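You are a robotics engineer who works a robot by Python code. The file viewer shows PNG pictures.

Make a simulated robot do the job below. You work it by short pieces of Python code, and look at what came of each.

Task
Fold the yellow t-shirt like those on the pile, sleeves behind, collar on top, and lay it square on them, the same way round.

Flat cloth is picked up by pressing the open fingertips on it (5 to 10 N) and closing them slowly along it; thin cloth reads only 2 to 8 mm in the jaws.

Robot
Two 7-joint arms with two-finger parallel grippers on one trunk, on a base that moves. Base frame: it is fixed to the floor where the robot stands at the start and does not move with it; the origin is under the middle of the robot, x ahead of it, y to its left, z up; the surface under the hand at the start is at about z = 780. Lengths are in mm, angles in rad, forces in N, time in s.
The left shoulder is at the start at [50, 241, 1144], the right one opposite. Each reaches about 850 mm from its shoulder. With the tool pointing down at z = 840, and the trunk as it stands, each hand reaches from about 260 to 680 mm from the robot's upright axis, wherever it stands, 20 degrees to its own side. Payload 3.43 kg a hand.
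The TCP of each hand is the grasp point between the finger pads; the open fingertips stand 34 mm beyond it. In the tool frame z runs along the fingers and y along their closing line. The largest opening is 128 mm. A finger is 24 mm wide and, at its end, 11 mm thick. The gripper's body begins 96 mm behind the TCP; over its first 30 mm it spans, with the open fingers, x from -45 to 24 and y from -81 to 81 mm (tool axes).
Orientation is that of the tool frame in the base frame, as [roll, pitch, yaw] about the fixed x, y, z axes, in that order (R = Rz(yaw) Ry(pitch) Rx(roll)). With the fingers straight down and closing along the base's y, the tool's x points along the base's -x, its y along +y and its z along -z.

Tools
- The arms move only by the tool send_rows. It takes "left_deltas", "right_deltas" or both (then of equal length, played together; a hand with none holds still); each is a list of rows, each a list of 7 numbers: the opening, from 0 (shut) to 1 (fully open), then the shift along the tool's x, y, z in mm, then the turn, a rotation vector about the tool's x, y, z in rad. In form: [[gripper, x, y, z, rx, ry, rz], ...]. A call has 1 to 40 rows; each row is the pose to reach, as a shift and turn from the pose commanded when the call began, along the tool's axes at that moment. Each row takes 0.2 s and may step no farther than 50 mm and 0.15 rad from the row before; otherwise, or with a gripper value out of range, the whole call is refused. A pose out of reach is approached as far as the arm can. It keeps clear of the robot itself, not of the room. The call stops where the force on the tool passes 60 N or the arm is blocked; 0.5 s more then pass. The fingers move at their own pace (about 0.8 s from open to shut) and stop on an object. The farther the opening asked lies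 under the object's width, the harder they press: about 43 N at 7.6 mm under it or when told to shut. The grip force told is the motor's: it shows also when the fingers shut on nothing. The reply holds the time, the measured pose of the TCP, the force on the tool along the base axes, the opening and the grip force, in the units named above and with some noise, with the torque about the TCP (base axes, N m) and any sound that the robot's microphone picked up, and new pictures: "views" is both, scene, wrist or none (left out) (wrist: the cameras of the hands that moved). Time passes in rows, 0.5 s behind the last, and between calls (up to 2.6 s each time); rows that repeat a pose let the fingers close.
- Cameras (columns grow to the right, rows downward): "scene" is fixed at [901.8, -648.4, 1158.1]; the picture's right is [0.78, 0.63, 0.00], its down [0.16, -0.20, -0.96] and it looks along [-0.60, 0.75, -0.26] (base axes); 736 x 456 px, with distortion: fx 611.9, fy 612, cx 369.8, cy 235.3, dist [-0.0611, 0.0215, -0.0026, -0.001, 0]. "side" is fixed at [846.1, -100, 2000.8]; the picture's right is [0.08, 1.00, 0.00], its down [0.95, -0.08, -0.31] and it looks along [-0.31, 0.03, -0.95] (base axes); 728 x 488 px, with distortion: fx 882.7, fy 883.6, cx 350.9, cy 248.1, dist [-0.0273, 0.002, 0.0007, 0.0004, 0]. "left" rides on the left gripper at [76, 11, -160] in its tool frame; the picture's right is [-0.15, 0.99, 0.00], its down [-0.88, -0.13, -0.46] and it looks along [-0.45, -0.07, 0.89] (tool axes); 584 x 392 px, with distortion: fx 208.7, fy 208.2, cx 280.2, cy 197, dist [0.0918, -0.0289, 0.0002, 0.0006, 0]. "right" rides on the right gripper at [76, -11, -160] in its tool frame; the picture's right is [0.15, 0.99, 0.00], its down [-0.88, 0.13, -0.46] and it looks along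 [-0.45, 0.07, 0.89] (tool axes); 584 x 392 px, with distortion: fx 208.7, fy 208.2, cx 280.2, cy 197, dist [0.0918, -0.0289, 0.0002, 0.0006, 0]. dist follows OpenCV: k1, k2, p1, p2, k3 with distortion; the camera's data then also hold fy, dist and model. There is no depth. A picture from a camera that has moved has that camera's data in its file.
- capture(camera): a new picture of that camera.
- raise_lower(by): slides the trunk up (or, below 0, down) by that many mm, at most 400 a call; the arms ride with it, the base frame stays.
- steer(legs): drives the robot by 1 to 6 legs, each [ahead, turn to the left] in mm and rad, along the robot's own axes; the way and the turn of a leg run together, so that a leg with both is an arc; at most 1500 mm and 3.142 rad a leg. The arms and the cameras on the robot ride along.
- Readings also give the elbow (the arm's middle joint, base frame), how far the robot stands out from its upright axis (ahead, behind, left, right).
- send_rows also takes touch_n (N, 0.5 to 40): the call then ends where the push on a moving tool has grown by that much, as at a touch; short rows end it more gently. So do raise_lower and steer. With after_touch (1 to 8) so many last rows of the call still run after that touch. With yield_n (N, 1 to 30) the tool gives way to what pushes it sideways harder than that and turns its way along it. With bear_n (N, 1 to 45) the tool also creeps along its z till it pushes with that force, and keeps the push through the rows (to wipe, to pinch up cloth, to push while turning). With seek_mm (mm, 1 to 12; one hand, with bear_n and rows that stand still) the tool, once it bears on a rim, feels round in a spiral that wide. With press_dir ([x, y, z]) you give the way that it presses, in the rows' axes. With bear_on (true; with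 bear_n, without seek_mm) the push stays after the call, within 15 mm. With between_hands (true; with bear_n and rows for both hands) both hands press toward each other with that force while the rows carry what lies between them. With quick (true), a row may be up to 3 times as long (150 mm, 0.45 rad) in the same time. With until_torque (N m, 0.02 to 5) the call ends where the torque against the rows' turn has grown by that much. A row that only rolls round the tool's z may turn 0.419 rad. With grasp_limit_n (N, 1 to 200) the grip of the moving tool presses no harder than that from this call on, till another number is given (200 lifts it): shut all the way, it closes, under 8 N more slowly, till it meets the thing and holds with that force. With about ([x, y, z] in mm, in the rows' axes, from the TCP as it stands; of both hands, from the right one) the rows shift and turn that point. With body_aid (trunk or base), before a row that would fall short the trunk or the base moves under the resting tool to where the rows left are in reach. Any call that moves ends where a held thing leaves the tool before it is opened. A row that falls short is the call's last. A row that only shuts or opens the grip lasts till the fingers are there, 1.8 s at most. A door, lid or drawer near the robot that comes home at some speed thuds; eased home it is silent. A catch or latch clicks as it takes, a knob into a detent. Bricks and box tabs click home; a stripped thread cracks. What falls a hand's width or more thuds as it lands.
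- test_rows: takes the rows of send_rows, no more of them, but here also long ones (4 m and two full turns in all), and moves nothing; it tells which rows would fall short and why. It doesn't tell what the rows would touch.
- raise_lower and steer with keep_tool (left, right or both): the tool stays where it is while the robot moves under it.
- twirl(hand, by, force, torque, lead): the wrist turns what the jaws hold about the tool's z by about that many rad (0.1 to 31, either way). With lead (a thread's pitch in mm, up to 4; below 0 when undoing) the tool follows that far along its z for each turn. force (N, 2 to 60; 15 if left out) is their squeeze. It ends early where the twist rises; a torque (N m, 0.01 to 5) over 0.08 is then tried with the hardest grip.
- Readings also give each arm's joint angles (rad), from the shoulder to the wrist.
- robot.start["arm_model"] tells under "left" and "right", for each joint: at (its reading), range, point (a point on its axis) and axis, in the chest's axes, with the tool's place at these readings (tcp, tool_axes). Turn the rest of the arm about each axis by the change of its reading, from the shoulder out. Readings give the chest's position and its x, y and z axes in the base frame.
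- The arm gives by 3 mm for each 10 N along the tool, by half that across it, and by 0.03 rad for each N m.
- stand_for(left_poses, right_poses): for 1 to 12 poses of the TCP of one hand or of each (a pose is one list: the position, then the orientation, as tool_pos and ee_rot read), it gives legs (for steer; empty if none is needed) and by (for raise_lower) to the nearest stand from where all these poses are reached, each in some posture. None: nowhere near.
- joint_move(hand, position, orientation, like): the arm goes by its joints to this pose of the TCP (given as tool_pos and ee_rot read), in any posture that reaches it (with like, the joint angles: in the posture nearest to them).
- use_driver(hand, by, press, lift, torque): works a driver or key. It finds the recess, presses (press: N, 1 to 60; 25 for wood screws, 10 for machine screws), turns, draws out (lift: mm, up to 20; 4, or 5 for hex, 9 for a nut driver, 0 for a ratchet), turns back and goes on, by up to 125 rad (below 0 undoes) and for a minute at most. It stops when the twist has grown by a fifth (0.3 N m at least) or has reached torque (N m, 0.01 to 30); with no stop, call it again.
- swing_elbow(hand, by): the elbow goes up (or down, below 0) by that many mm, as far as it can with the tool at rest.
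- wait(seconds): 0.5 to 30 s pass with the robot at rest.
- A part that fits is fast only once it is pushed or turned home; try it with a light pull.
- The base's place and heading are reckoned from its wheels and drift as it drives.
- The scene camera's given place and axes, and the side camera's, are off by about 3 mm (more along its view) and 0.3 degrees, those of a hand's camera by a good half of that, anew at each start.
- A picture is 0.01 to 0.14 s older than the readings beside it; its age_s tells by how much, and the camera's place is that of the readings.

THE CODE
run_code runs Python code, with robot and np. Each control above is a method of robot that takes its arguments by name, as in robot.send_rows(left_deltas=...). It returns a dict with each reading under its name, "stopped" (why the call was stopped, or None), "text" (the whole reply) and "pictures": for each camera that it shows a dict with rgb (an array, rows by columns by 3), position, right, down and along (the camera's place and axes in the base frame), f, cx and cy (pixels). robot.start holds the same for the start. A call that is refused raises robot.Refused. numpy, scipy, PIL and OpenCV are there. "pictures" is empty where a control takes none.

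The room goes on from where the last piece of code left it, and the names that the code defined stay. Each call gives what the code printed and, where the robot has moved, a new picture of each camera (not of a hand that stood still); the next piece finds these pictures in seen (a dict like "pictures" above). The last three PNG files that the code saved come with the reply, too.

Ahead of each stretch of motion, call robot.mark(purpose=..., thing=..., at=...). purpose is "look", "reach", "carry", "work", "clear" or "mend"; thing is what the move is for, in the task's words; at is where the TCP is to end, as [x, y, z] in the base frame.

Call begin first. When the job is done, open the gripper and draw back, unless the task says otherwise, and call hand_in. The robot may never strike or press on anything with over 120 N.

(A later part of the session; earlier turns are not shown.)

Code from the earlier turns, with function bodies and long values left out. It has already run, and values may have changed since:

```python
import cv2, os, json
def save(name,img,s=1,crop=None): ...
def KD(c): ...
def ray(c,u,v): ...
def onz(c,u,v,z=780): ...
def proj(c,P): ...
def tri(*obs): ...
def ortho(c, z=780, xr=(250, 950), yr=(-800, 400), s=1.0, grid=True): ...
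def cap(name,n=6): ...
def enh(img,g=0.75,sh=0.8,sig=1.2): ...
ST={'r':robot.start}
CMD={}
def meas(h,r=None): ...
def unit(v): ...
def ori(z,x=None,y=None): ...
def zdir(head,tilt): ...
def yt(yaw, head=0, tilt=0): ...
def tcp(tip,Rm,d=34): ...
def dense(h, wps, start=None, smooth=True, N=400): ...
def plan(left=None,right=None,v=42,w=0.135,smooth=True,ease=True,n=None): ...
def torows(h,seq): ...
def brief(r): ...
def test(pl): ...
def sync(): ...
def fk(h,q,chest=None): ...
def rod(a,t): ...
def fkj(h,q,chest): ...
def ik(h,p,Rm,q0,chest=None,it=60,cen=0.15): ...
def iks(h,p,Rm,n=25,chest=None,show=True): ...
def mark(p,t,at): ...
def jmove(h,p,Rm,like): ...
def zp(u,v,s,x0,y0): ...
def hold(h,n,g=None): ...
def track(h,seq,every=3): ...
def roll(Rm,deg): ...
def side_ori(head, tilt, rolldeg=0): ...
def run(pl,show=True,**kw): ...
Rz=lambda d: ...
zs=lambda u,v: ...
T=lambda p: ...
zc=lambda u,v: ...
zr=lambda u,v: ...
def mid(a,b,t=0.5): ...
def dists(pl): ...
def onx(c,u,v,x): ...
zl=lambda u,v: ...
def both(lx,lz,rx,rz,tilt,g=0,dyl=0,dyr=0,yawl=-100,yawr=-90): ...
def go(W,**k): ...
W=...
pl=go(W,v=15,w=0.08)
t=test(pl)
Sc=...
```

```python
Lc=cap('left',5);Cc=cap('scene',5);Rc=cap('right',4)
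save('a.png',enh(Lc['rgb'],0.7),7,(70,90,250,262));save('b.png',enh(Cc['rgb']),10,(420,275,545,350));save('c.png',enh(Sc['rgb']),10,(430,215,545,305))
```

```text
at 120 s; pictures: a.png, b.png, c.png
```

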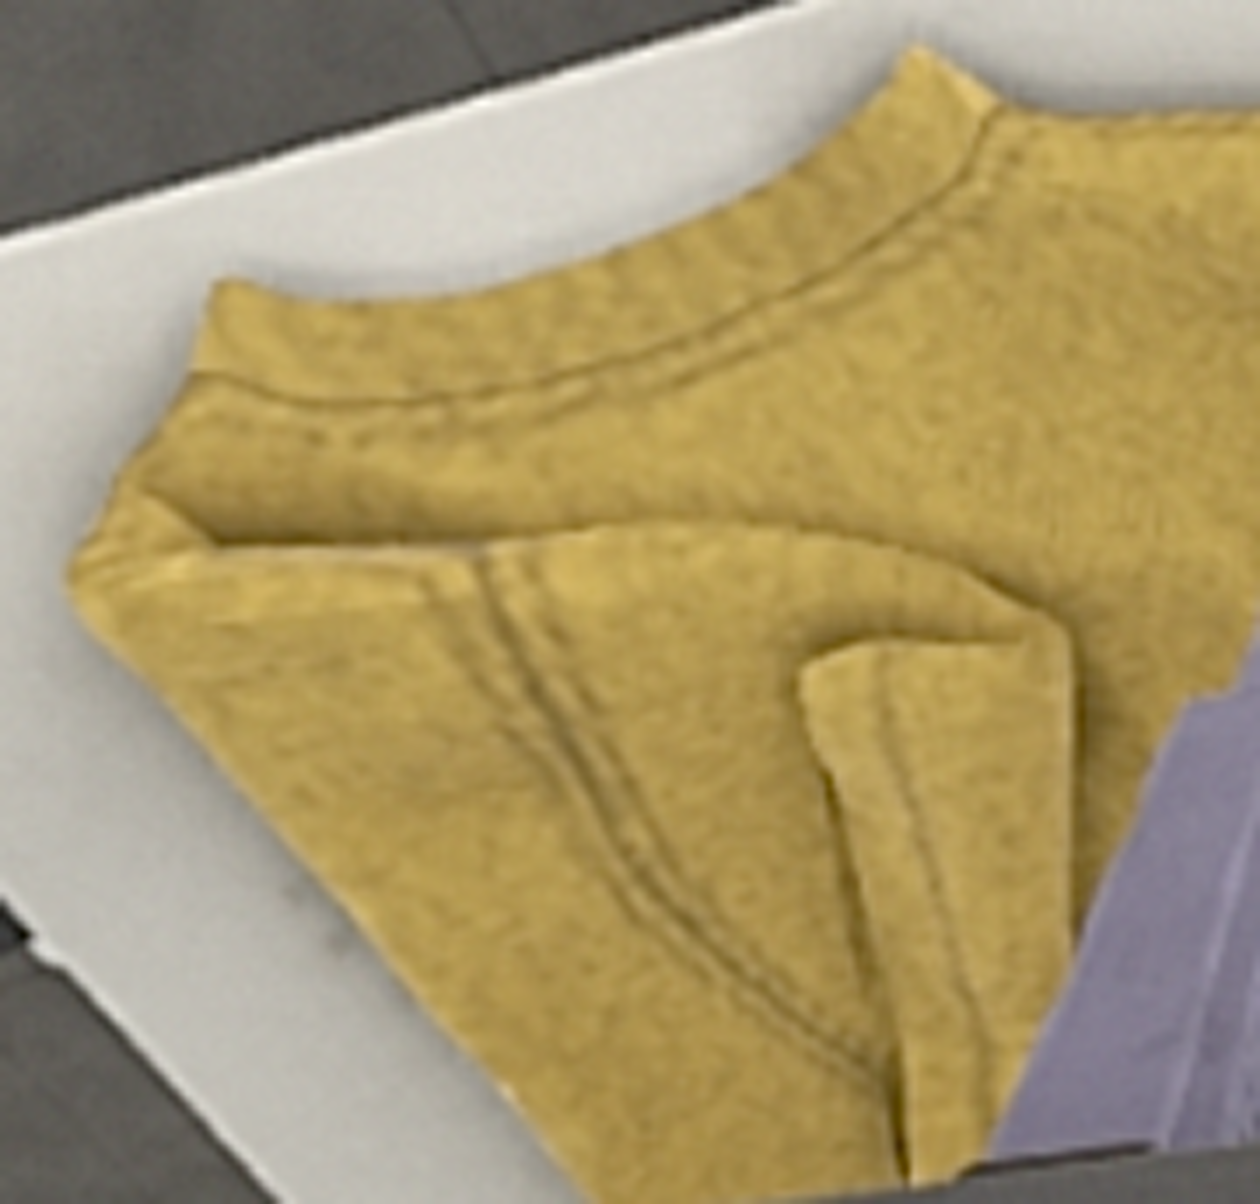

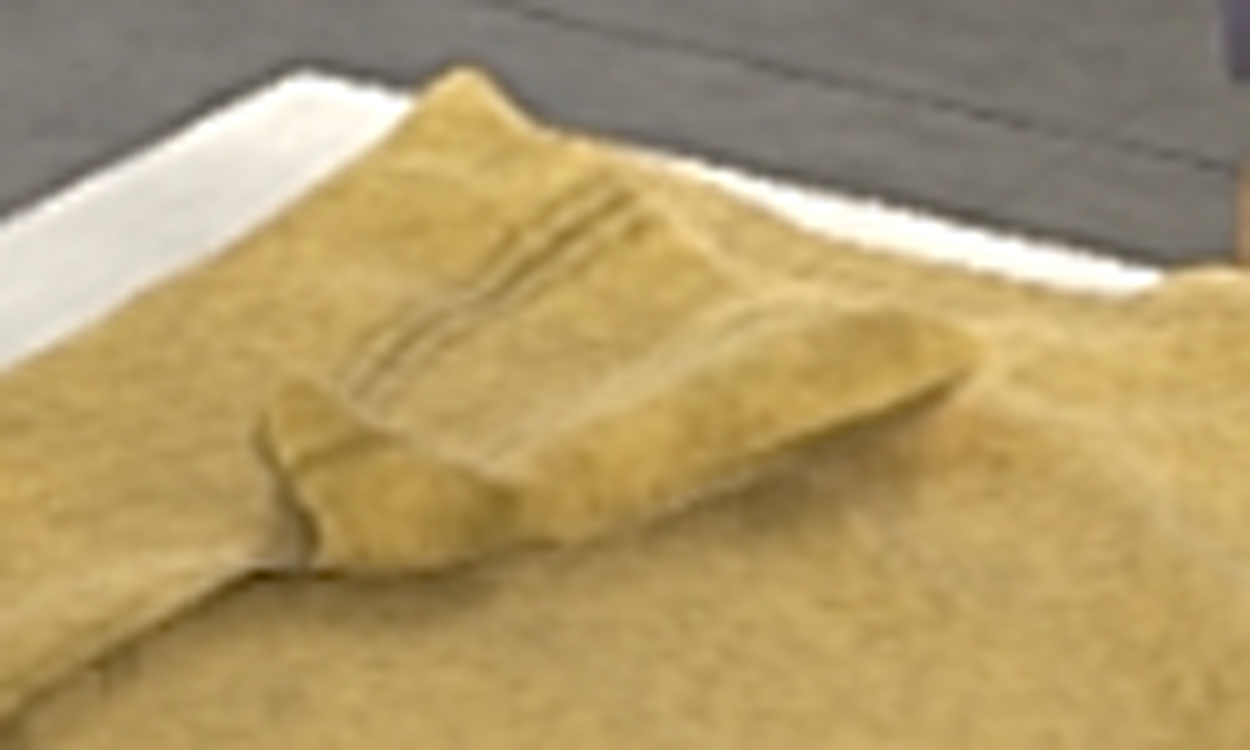

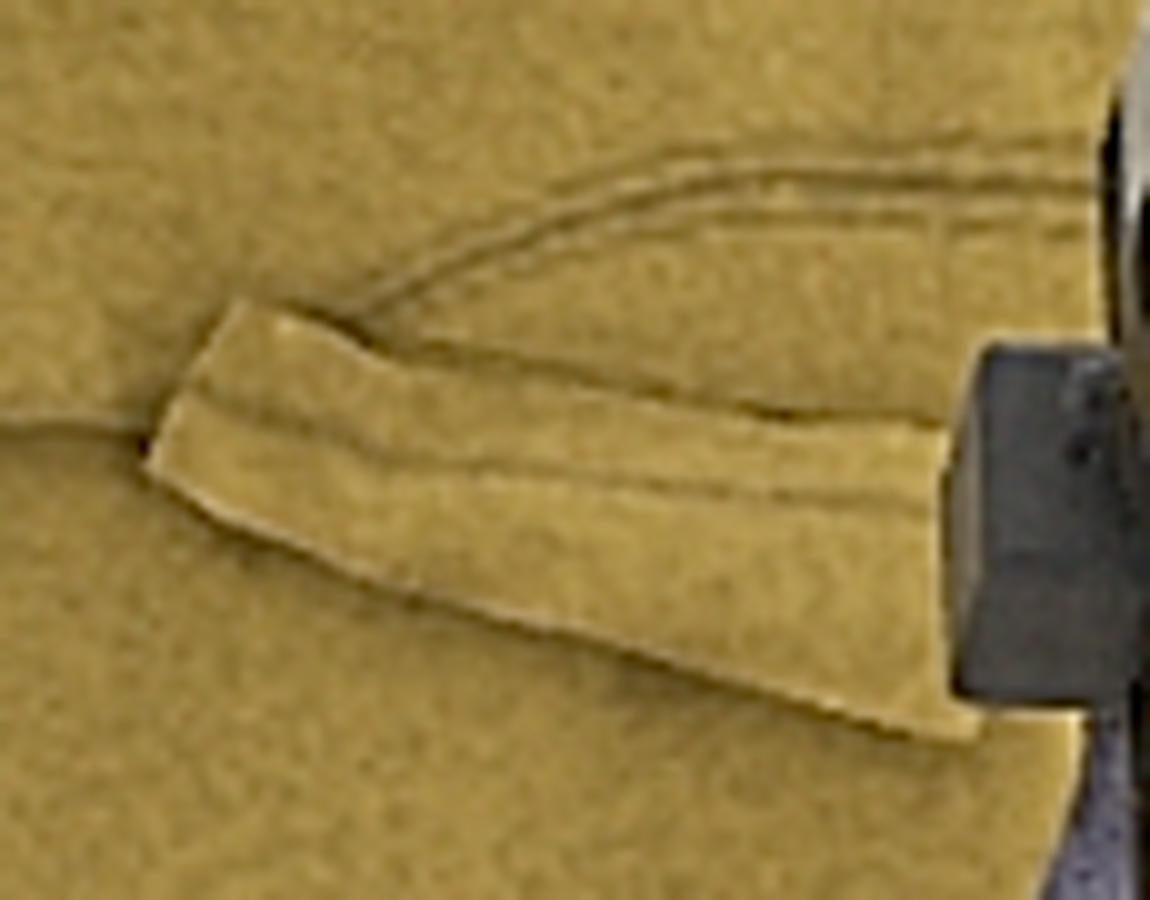

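```python
zl=lambda u,v:zp(u,v,7,70,90);zc=lambda u,v:zp(u,v,10,420,275);zs=lambda u,v:zp(u,v,10,430,215)
print('cuff top corner',tri((Lc,*zl(803,675)),(Cc,*zc(790,295))))
print('crease top',tri((Lc,*zl(1065,630)),(Cc,*zc(985,345)),(Sc,*zs(975,740))))
print('cuff low corner',tri((Sc,*zs(240,300)),(Cc,*zc(290,378))))
print('cuff mid',tri((Sc,*zs(390,365)),(Cc,*zc(440,435))))
print('fold corner',tri((Lc,*zl(72,580)),(Cc,*zc(465,68))))
print('shoulder seam',tri((Lc,*zl(487,550)),(Cc,*zc(635,190))))
print('neckA',onz(Lc,*zl(222,280),785),'neckB',onz(Lc,*zl(918,45),785))
print('hem fold',tri((Cc,*zp(168,505,3,220,230)),(Rc,143,170)),'hem flap end',tri((Cc,*zp(325,520,3,220,230)),(Rc,205,164)))
```

```text
cuff top corner (array([495.1, 181. , 800.8]), [1.1, 1.1])
crease top (array([534.8, 173.6, 803.6]), [2.4, 1.6, 0.9])
cuff low corner (array([465.2,  77.7, 812.4]), [1.7, 1.7])
cuff mid (array([474.9, 100.9, 799. ]), [4.2, 4.2])
fold corner (array([411. , 228.3, 805.4]), [1.8, 1.8])
shoulder seam (array([455.3, 213.2, 796.7]), [4.2, 4.2])
neckA [443.96642384 260.46286316 785.        ] neckB [551.79394256 263.77909006 785.        ]
hem fold (array([ 420.4, -226.3,  791.9]), [1.9, 1.9]) hem flap end (array([ 486.3, -209.3,  802. ]), [2.5, 2.5])
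at 120 s; pictures: none, as the robot has not moved
```

```python
Rs_=yt(-108,0,0)
wL=[(tcp([520,165,850],Rs_),Rs_,0.05),(tcp([468,160,822],Rs_),Rs_,0.0),(tcp([468,160,792],Rs_),Rs_,0.0)]
mark('mend','sleeve of the yellow t-shirt',tcp([580,128,790],Rs_))
r=run(plan(left=wL,v=25),show=False)
r=run(plan(left=[(tcp([525,143,790],Rs_),Rs_,0.0),(tcp([585,125,789],Rs_),Rs_,0.0),(tcp([620,130,850],Rs_),yt(-108,0,10),0.0)],v=14))
Sc=cap('side',4);save('a.png',enh(ortho(Sc,z=788,xr=(350,820),yr=(-300,320),s=2)))
Cc=cap('scene',3);save('b.png',enh(Cc['rgb']),5,(400,250,640,400))
```

```text
t=125.7 stopped=None
 left tcp [620. 131. 885.] tip [626. 131. 851.] F [-1.1, -0.7, 0.5] gap 0.0 gf 29.2 q [1.63, 0.321, -1.785, 1.1, -1.557, 1.3, 2.042]
 right tcp [ 552. -198.  893.] tip [ 560. -198.  860.] F [-0.8, 0.9, 0.9] gap 31.6 gf 0.1 q [1.92, 0.593, -2.149, 1.593, -1.452, 1.068, -0.639]
at 126 s; pictures: scene, left, side, a.png, b.png
```

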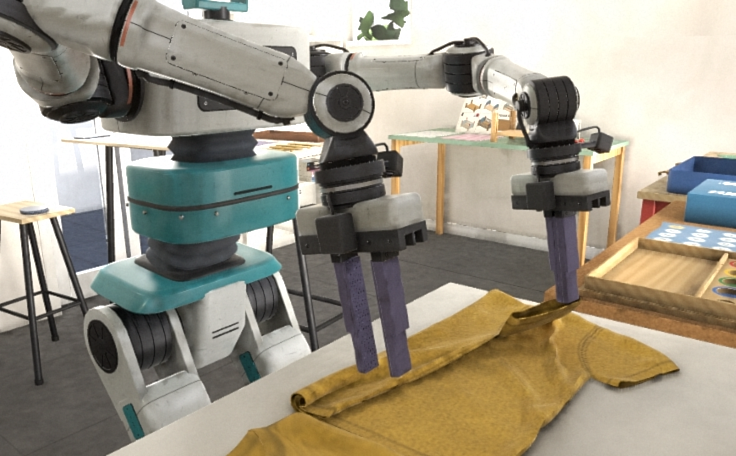

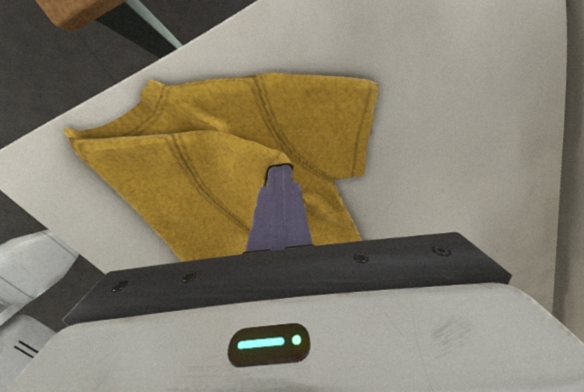

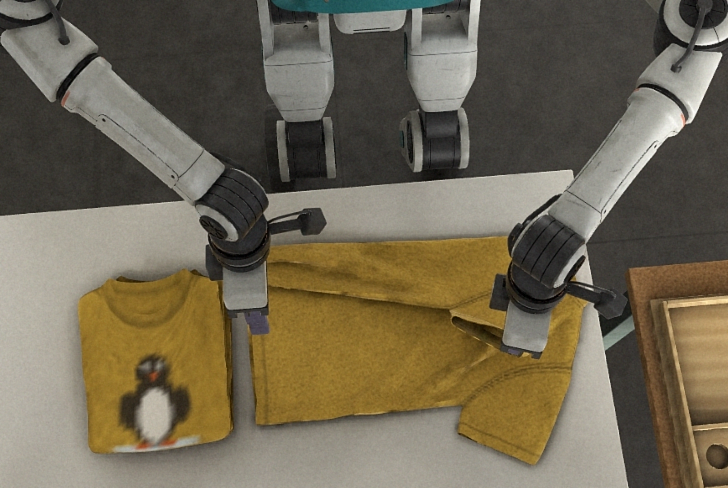

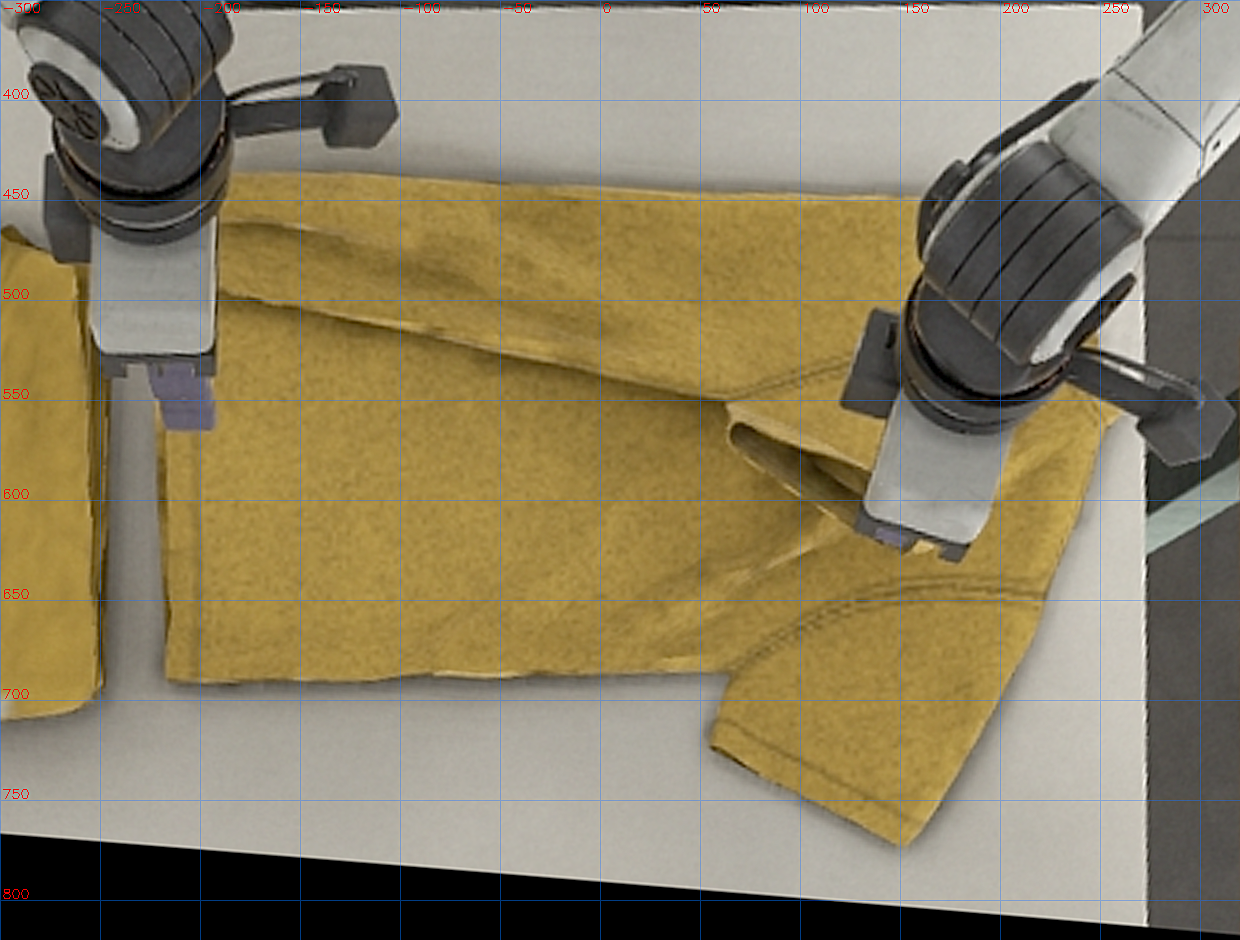

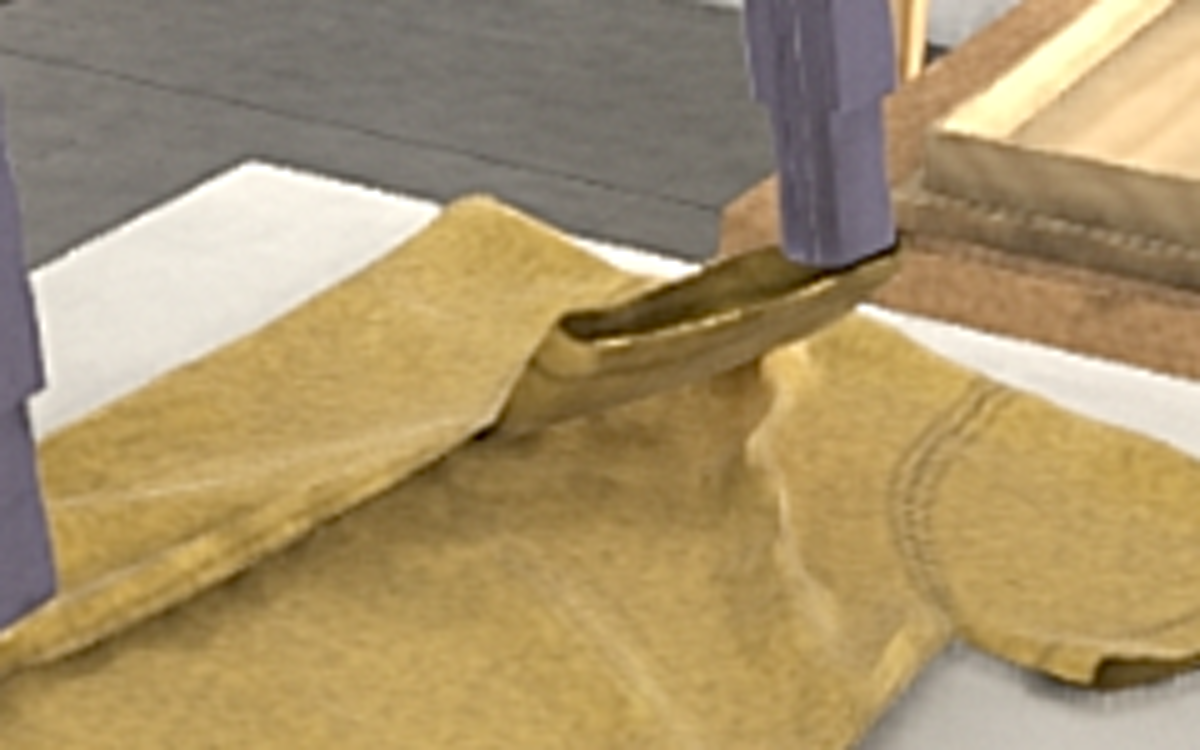

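```python
Ra=yt(-108,0,3)
mark('mend','sleeve of the yellow t-shirt',tcp([612,140,870],Ra))
r=run(plan(left=[(tcp([628,131,812],Ra),Ra,0.0),(tcp([620,134,818],Ra),Ra,0.0),(tcp([612,140,870],Ra),Ra,0.0)],v=14))
Sc=cap('side',3);save('a.png',enh(ortho(Sc,z=788,xr=(350,820),yr=(-300,320),s=2)))
Cc=cap('scene',3);save('b.png',enh(Cc['rgb']),5,(400,250,640,400))
Lc=cap('left',3);save('c.png',enh(Lc['rgb']),4,(50,60,400,262))
```

```text
t=128.4 stopped=None
 left tcp [610. 141. 904.] tip [612. 141. 871.] F [0.5, 0.6, 1.4] gap 0.0 gf 29.0 q [1.644, 0.293, -1.745, 0.981, -1.461, 1.443, 1.934]
 right tcp [ 552. -198.  893.] tip [ 560. -198.  860.] F [-0.6, 0.8, 0.8] gap 31.6 gf 0.0 q [1.92, 0.593, -2.149, 1.593, -1.452, 1.068, -0.639]
at 128 s; pictures: scene, left, side, a.png, b.png, c.png
```

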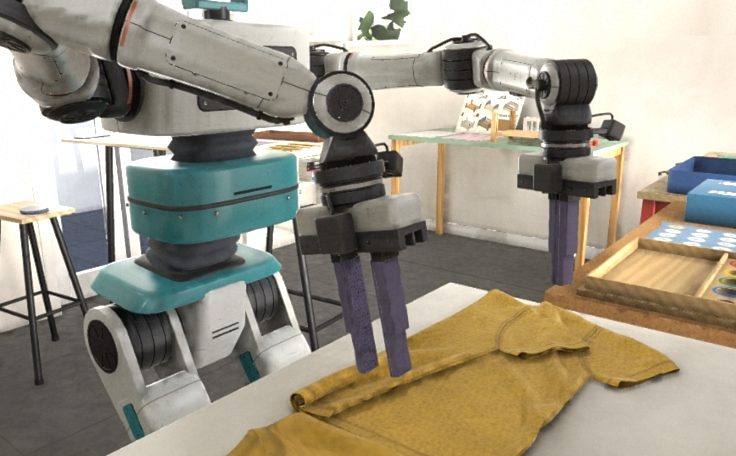

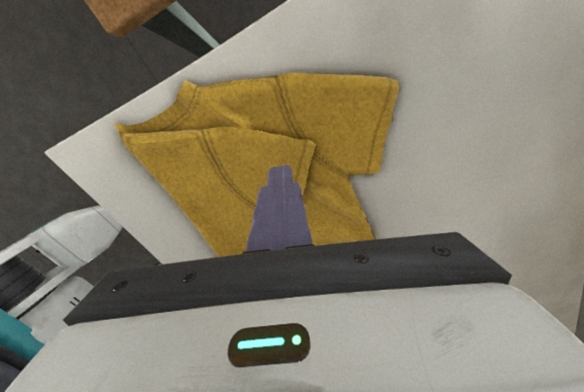

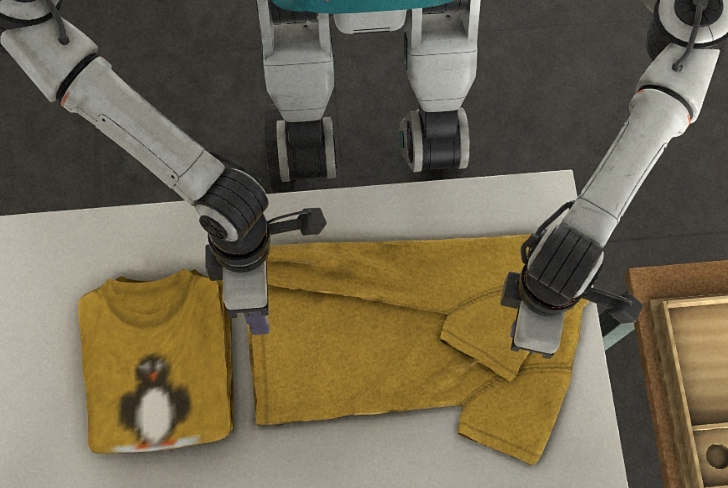

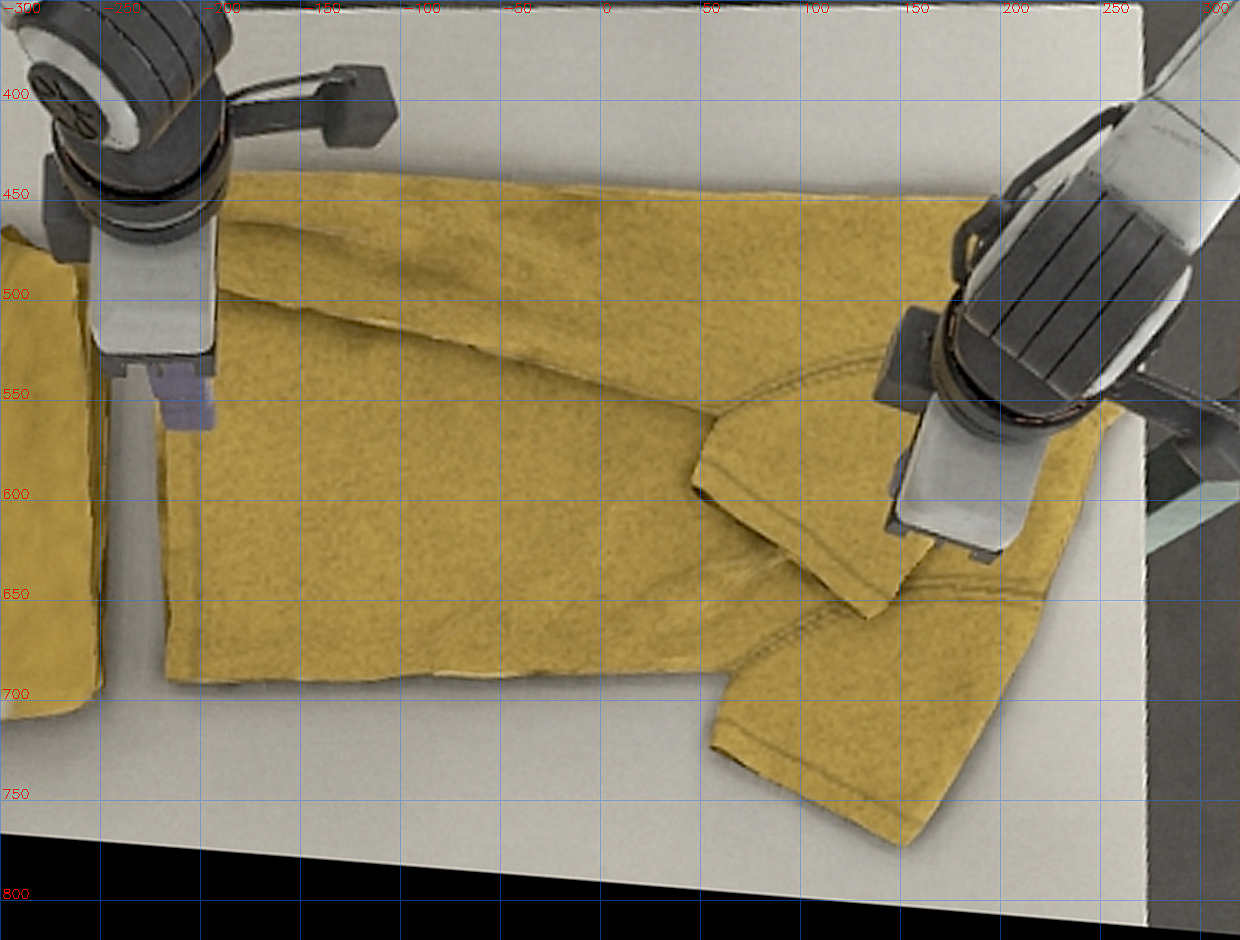

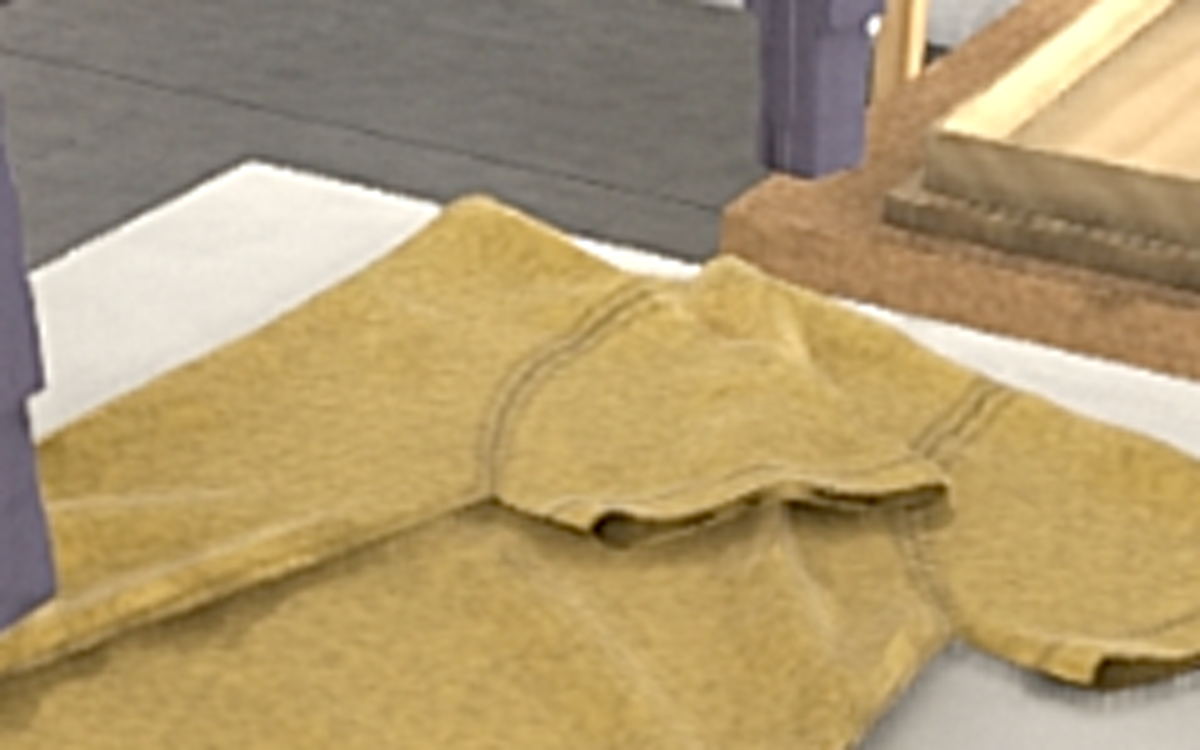

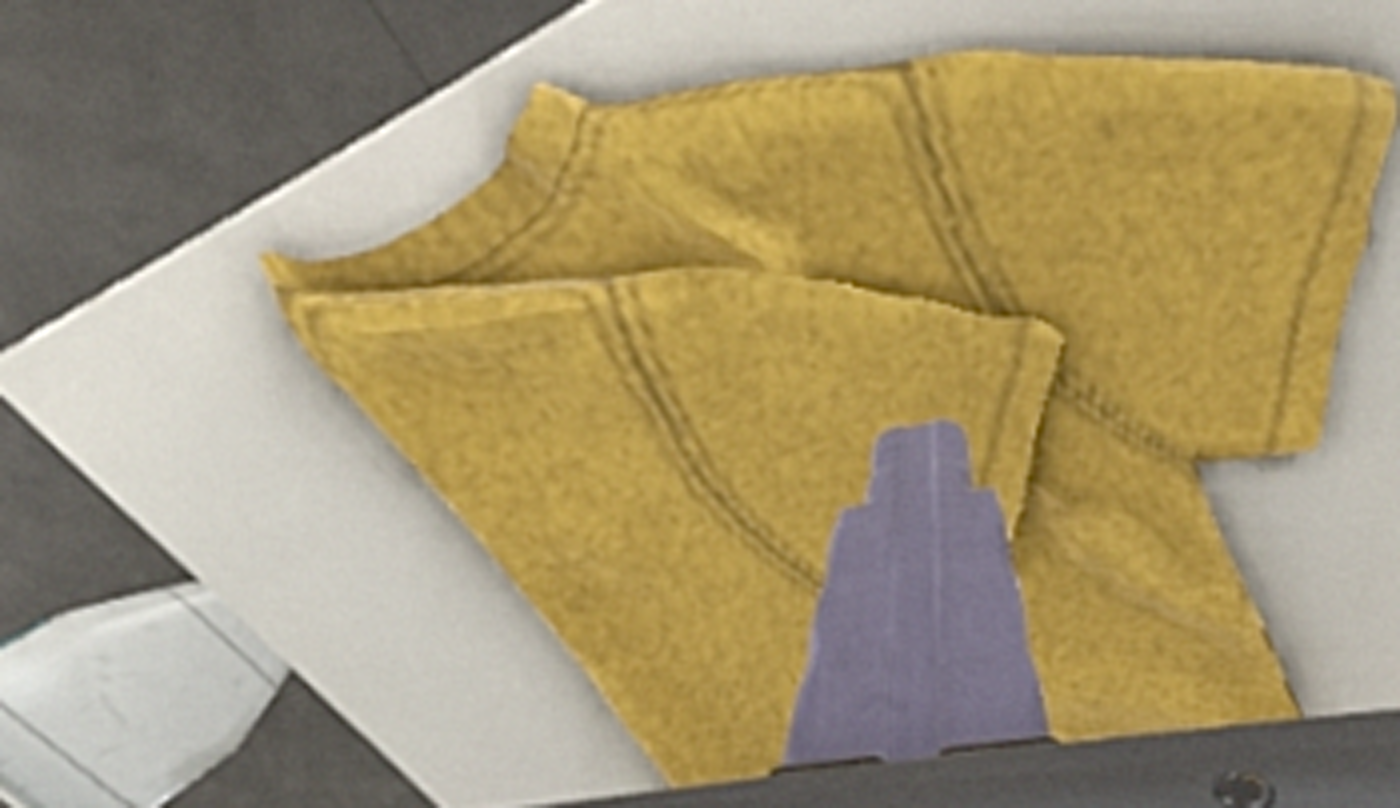

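```python
zl=lambda u,v:zp(u,v,4,50,60);zc=lambda u,v:zp(u,v,5,400,250)
print('cuff top corner up',tri((Lc,*zl(1063,338)),(Cc,*zc(947,480)),(Sc,512,382)))
print('cuff low',tri((Cc,*zc(595,520)),(Sc,440,341)))
print('shoulder seam',tri((Lc,*zl(617,285)),(Cc,*zc(657,290))))
print('neckB',tri((Lc,*zl(540,85)),(Cc,*zc(728,258))))
print('neckA',tri((Lc,*zl(262,255)),(Cc,*zc(480,195))))
print('wrinkle',tri((Lc,*zl(790,260)),(Cc,*zc(800,345))))
Rc=cap('right',4)
save('a.png',enh(Rc['rgb'],0.7),7,(120,60,280,200));save('b.png',enh(Cc['rgb']),10,(280,360,390,435))
mark('reach','yellow t-shirt',CMD['left'][0])
r=robot.steer(legs=[[85,0]],keep_tool='both');ST['r']=r;sync();print(r['text'])
```

```text
cuff top corner up (array([661.4, 134.4, 794.8]), [2.1, 2.4, 2.1])
cuff low (array([597.1,  43.9, 797.8]), [0.4, 0.4])
shoulder seam (array([543.2, 208.7, 795.5]), [4.1, 4.1])
neckB (array([550.4, 259.3, 791.3]), [8.7, 8.7])
neckA (array([455.5, 259.1, 791.5]), [5.1, 5.1])
wrinkle (array([595.3, 192.4, 796.9]), [2.5, 2.5])
clock: 131.1
left_tool_pos: [613.3, 137.8, 904.2]
left_ee_rot: [3.093, -0.017, 1.251]
left_force: [-0.4, 0.5, 1.4]
left_ft_torque: [-0.07, -0.03, 0.06]
left_finger_gap: 0.0
left_gripper_force: 29.0
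left_joint angles: [1.714, 0.504, -1.792, 1.499, -1.478, 1.4, 2.232]
left_elbow: [418.0, 372.0, 1180.0]
right_tool_pos: [554.7, -200.3, 893.1]
right_ee_rot: [2.929, -0.004, 1.573]
right_force: [0.1, 1.2, -0.7]
right_ft_torque: [-0.15, -0.01, 0.06]
right_finger_gap: 31.6
right_gripper_force: 0.0
right_joint angles: [2.018, 0.735, -2.192, 1.97, -1.585, 1.075, -0.389]
right_elbow: [359.0, -438.0, 1238.0]
trunk travel left (down, up): [-316.0, 86.0]
robot x, y, heading: [86.4, -0.9, -0.002]
stands out: [590.0, 280.0, 440.0, 510.0]
chest position: [87.8, -0.7, 1144.3]
chest axes: [[1.0, -0.0027, 0.0001], [0.0027, 1.0, 0.0], [-0.0001, 0.0, 1.0]]
at 131 s; pictures: scene, left, side, a.png, b.png
```

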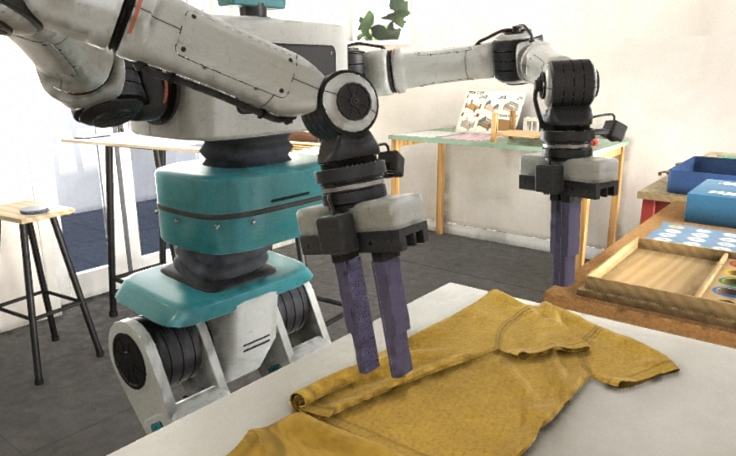

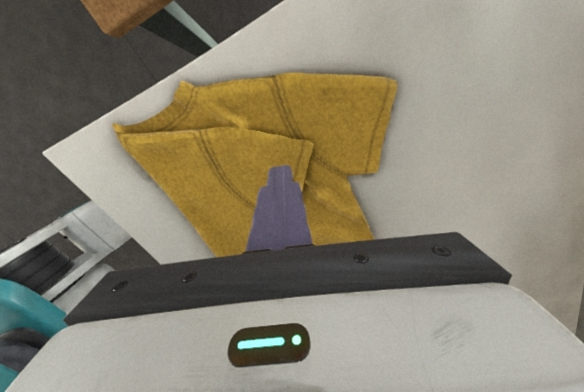

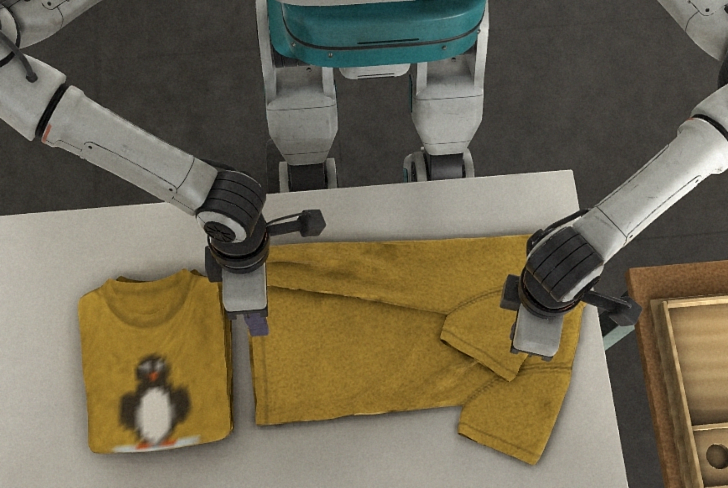

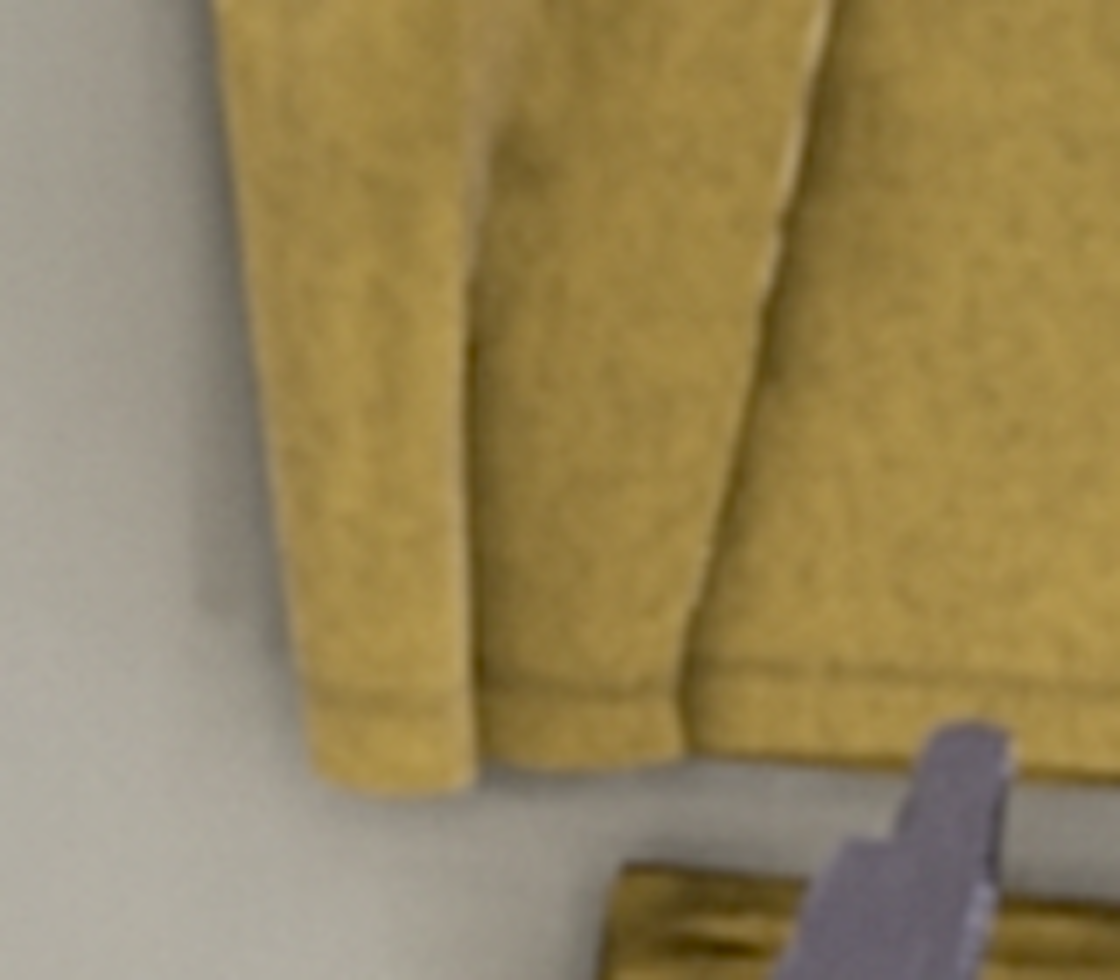

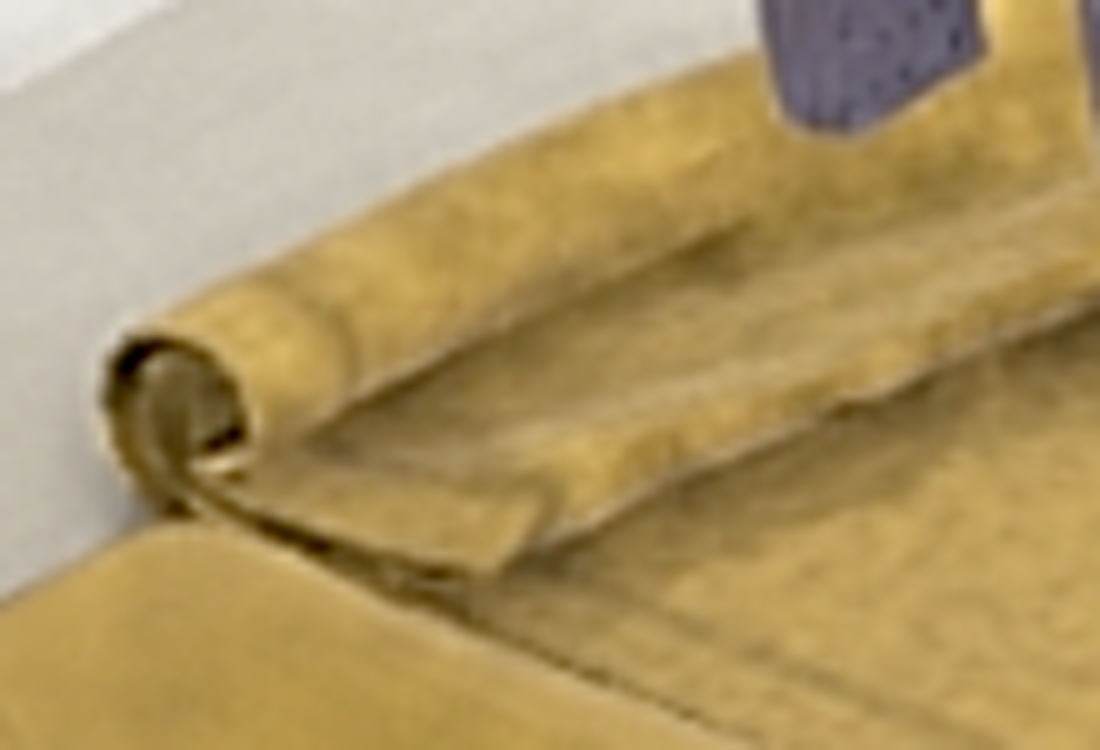

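```python
def corner(c,u,v):
    g=cv2.cvtColor(c['rgb'],cv2.COLOR_RGB2GRAY).astype(np.float32)
    p=cv2.cornerSubPix(g,np.array([[[u,v]]],np.float32),(5,5),(-1,-1),(3,40,0.001))[0,0];return p,onz(c,*p,779.5).round(1)
L2c=cap('left',3)
print(corner(Lc,45,152),corner(L2c,43,152),corner(Sc,572,170))
zr=lambda u,v:zp(u,v,7,120,60);zc=lambda u,v:zp(u,v,10,280,360)
print('hemA end',tri((Rc,*zr(685,758)),(Cc,*zc(495,572))),'roll top',tri((Rc,*zr(400,795)),(Cc,*zc(165,335))))
nA=np.array([np.cos(np.radians(-35)),np.sin(np.radians(-35)),0]);EA=np.array([652,121,0.])
RA=yt(-125,-35,-5);GA=EA-9*nA+[0,0,786.5]
mark('mend','sleeve of the yellow t-shirt',tcp(GA,RA))
r=run(plan(left=[(tcp(GA+[0,0,35],RA),RA,0.28),(tcp(GA+[0,0,14],RA),RA,0.28)],v=20))
Cc=cap('scene',3);save('b.png',enh(Cc['rgb']),9,(500,295,630,380))
Lc=cap('left',3);save('c.png',enh(Lc['rgb']),5,(170,90,400,250))
```

```text
(array([ 43.502865, 151.89905 ], dtype=float32), array([354.3, 272.7, 779.5])) (array([ 41.342335, 152.36168 ], dtype=float32), array([354.8, 271.6, 779.5])) (array([571.7034, 169.26  ], dtype=float32), array([348.9, 273.1, 779.5]))
hemA end (array([ 497.5, -217.8,  792.5]), [0.8, 0.8]) roll top (array([ 454.4, -222.8,  807.9]), [0.7, 0.7])
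t=133.1 stopped=None
 left tcp [647. 124. 834.] tip [645. 126. 801.] F [-0.2, -0.1, 1.4] gap 37.0 gf 0.1 q [1.552, 0.272, -1.812, 1.059, -1.447, 1.436, 1.738]
 right tcp [ 555. -200.  893.] tip [ 562. -200.  860.] F [0.3, 1.1, -0.4] gap 31.6 gf 0.1 q [2.016, 0.735, -2.192, 1.97, -1.585, 1.075, -0.389]
at 133 s; pictures: scene, left, side, b.png, c.png
```

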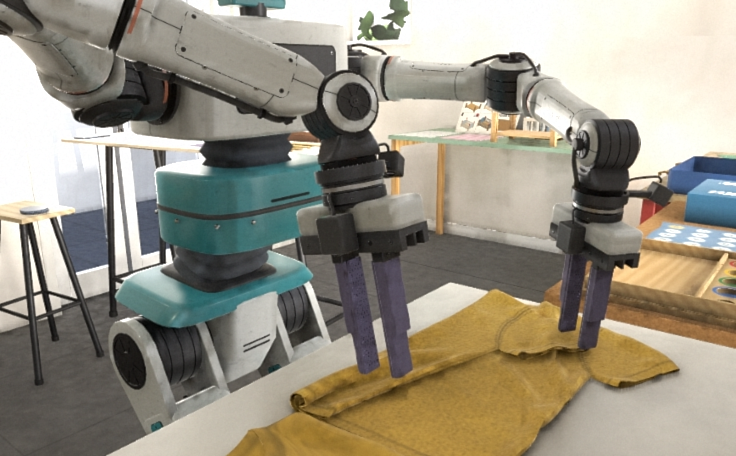

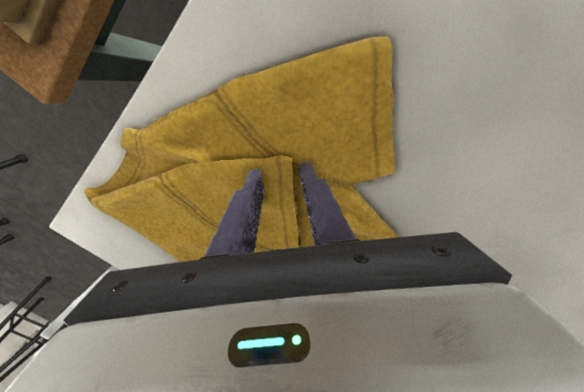

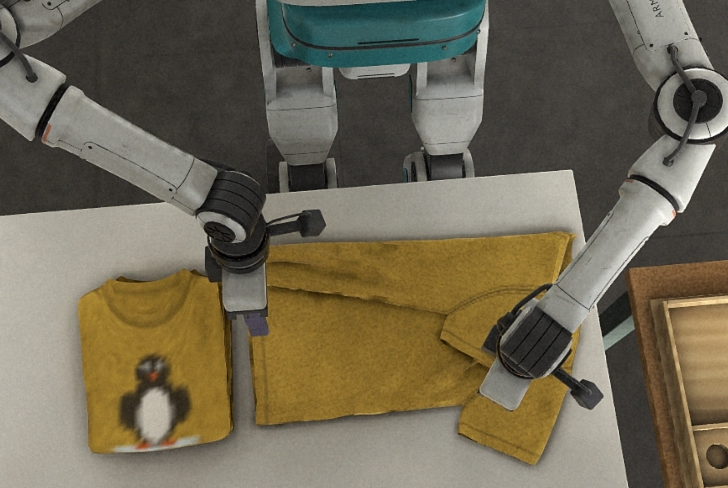

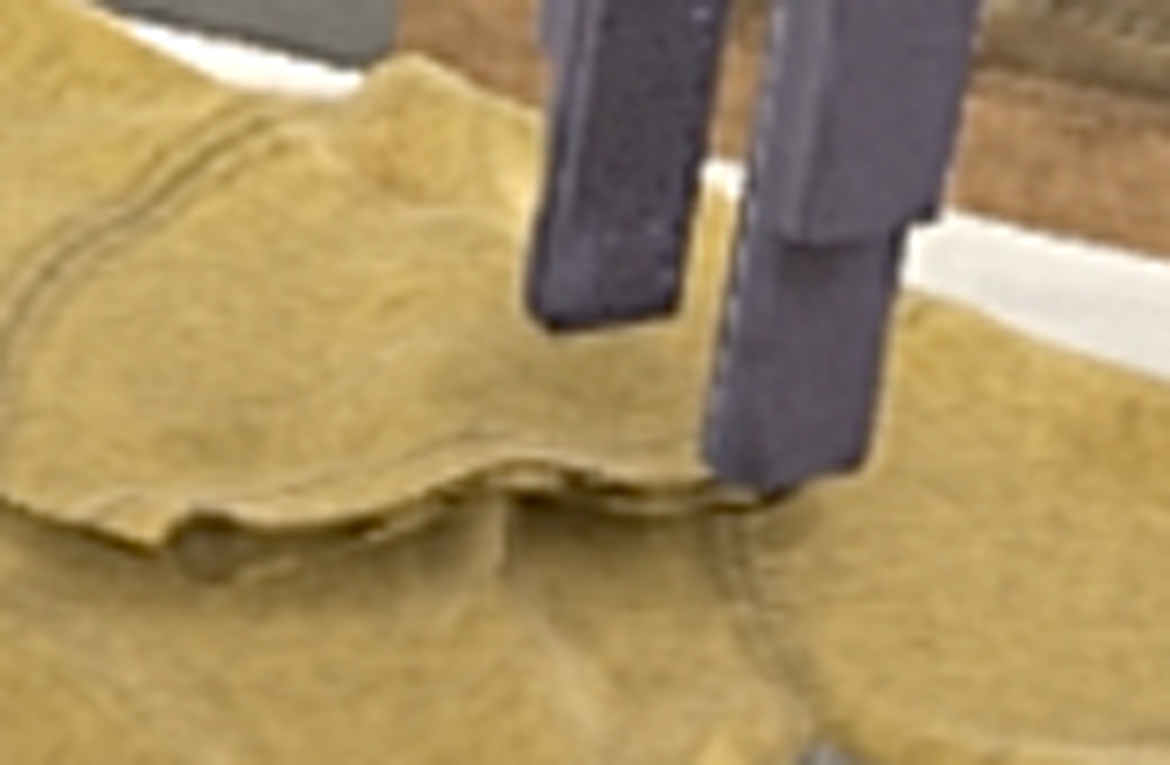

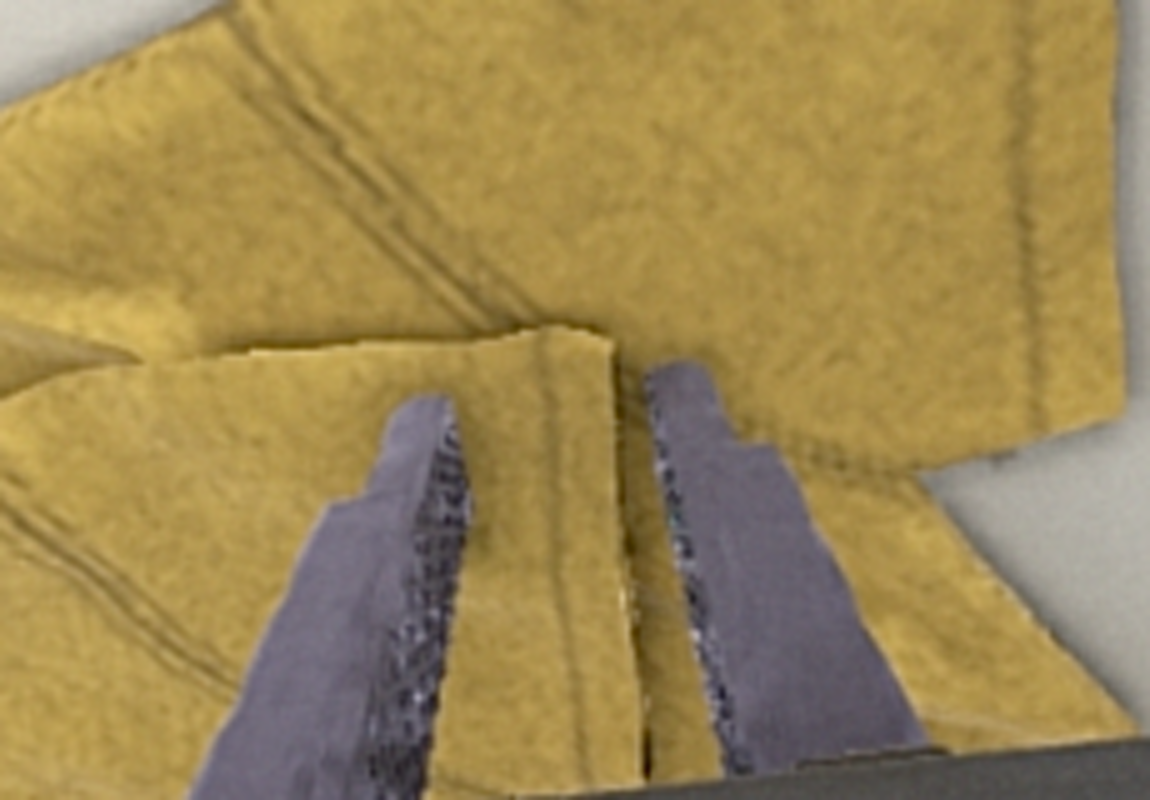

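```python
pl=plan(left=[(tcp(GA,RA),RA,0.28)],v=6);p=pl['left'][-1][0]
pl['left']+=[(p,RA,g) for g in(0.28,0.24,0.2,0.16,0.12,0.08,0.04,0,0,0)]
r=run(pl)
r=run(plan(left=[(tcp(GA+[-14,5,35],RA),RA,0)],v=12))
Cc=cap('scene',3);save('b.png',enh(Cc['rgb']),8,(480,280,630,380))
Lc=cap('left',3);save('c.png',enh(Lc['rgb']),5,(170,90,400,250))
```

```text
t=136.7 stopped=None
 left tcp [647. 125. 821.] tip [644. 126. 787.] F [0.8, 0.0, 2.0] gap 2.4 gf 42.8 q [1.529, 0.267, -1.819, 1.045, -1.457, 1.415, 1.733]
 right tcp [ 555. -200.  893.] tip [ 562. -200.  860.] F [0.3, 1.1, -0.4] gap 31.6 gf 0.2 q [2.016, 0.735, -2.192, 1.97, -1.585, 1.075, -0.389]
t=138.1 stopped=None
 left tcp [633. 130. 856.] tip [630. 131. 822.] F [0.4, -1.0, -1.7] gap 2.4 gf 42.6 q [1.595, 0.335, -1.801, 1.18, -1.44, 1.461, 1.792]
 right tcp [ 555. -200.  893.] tip [ 562. -200.  860.] F [0.3, 1.1, -0.4] gap 31.6 gf 0.0 q [2.018, 0.735, -2.192, 1.97, -1.585, 1.075, -0.389]
at 138 s; pictures: scene, left, side, b.png, c.png
```

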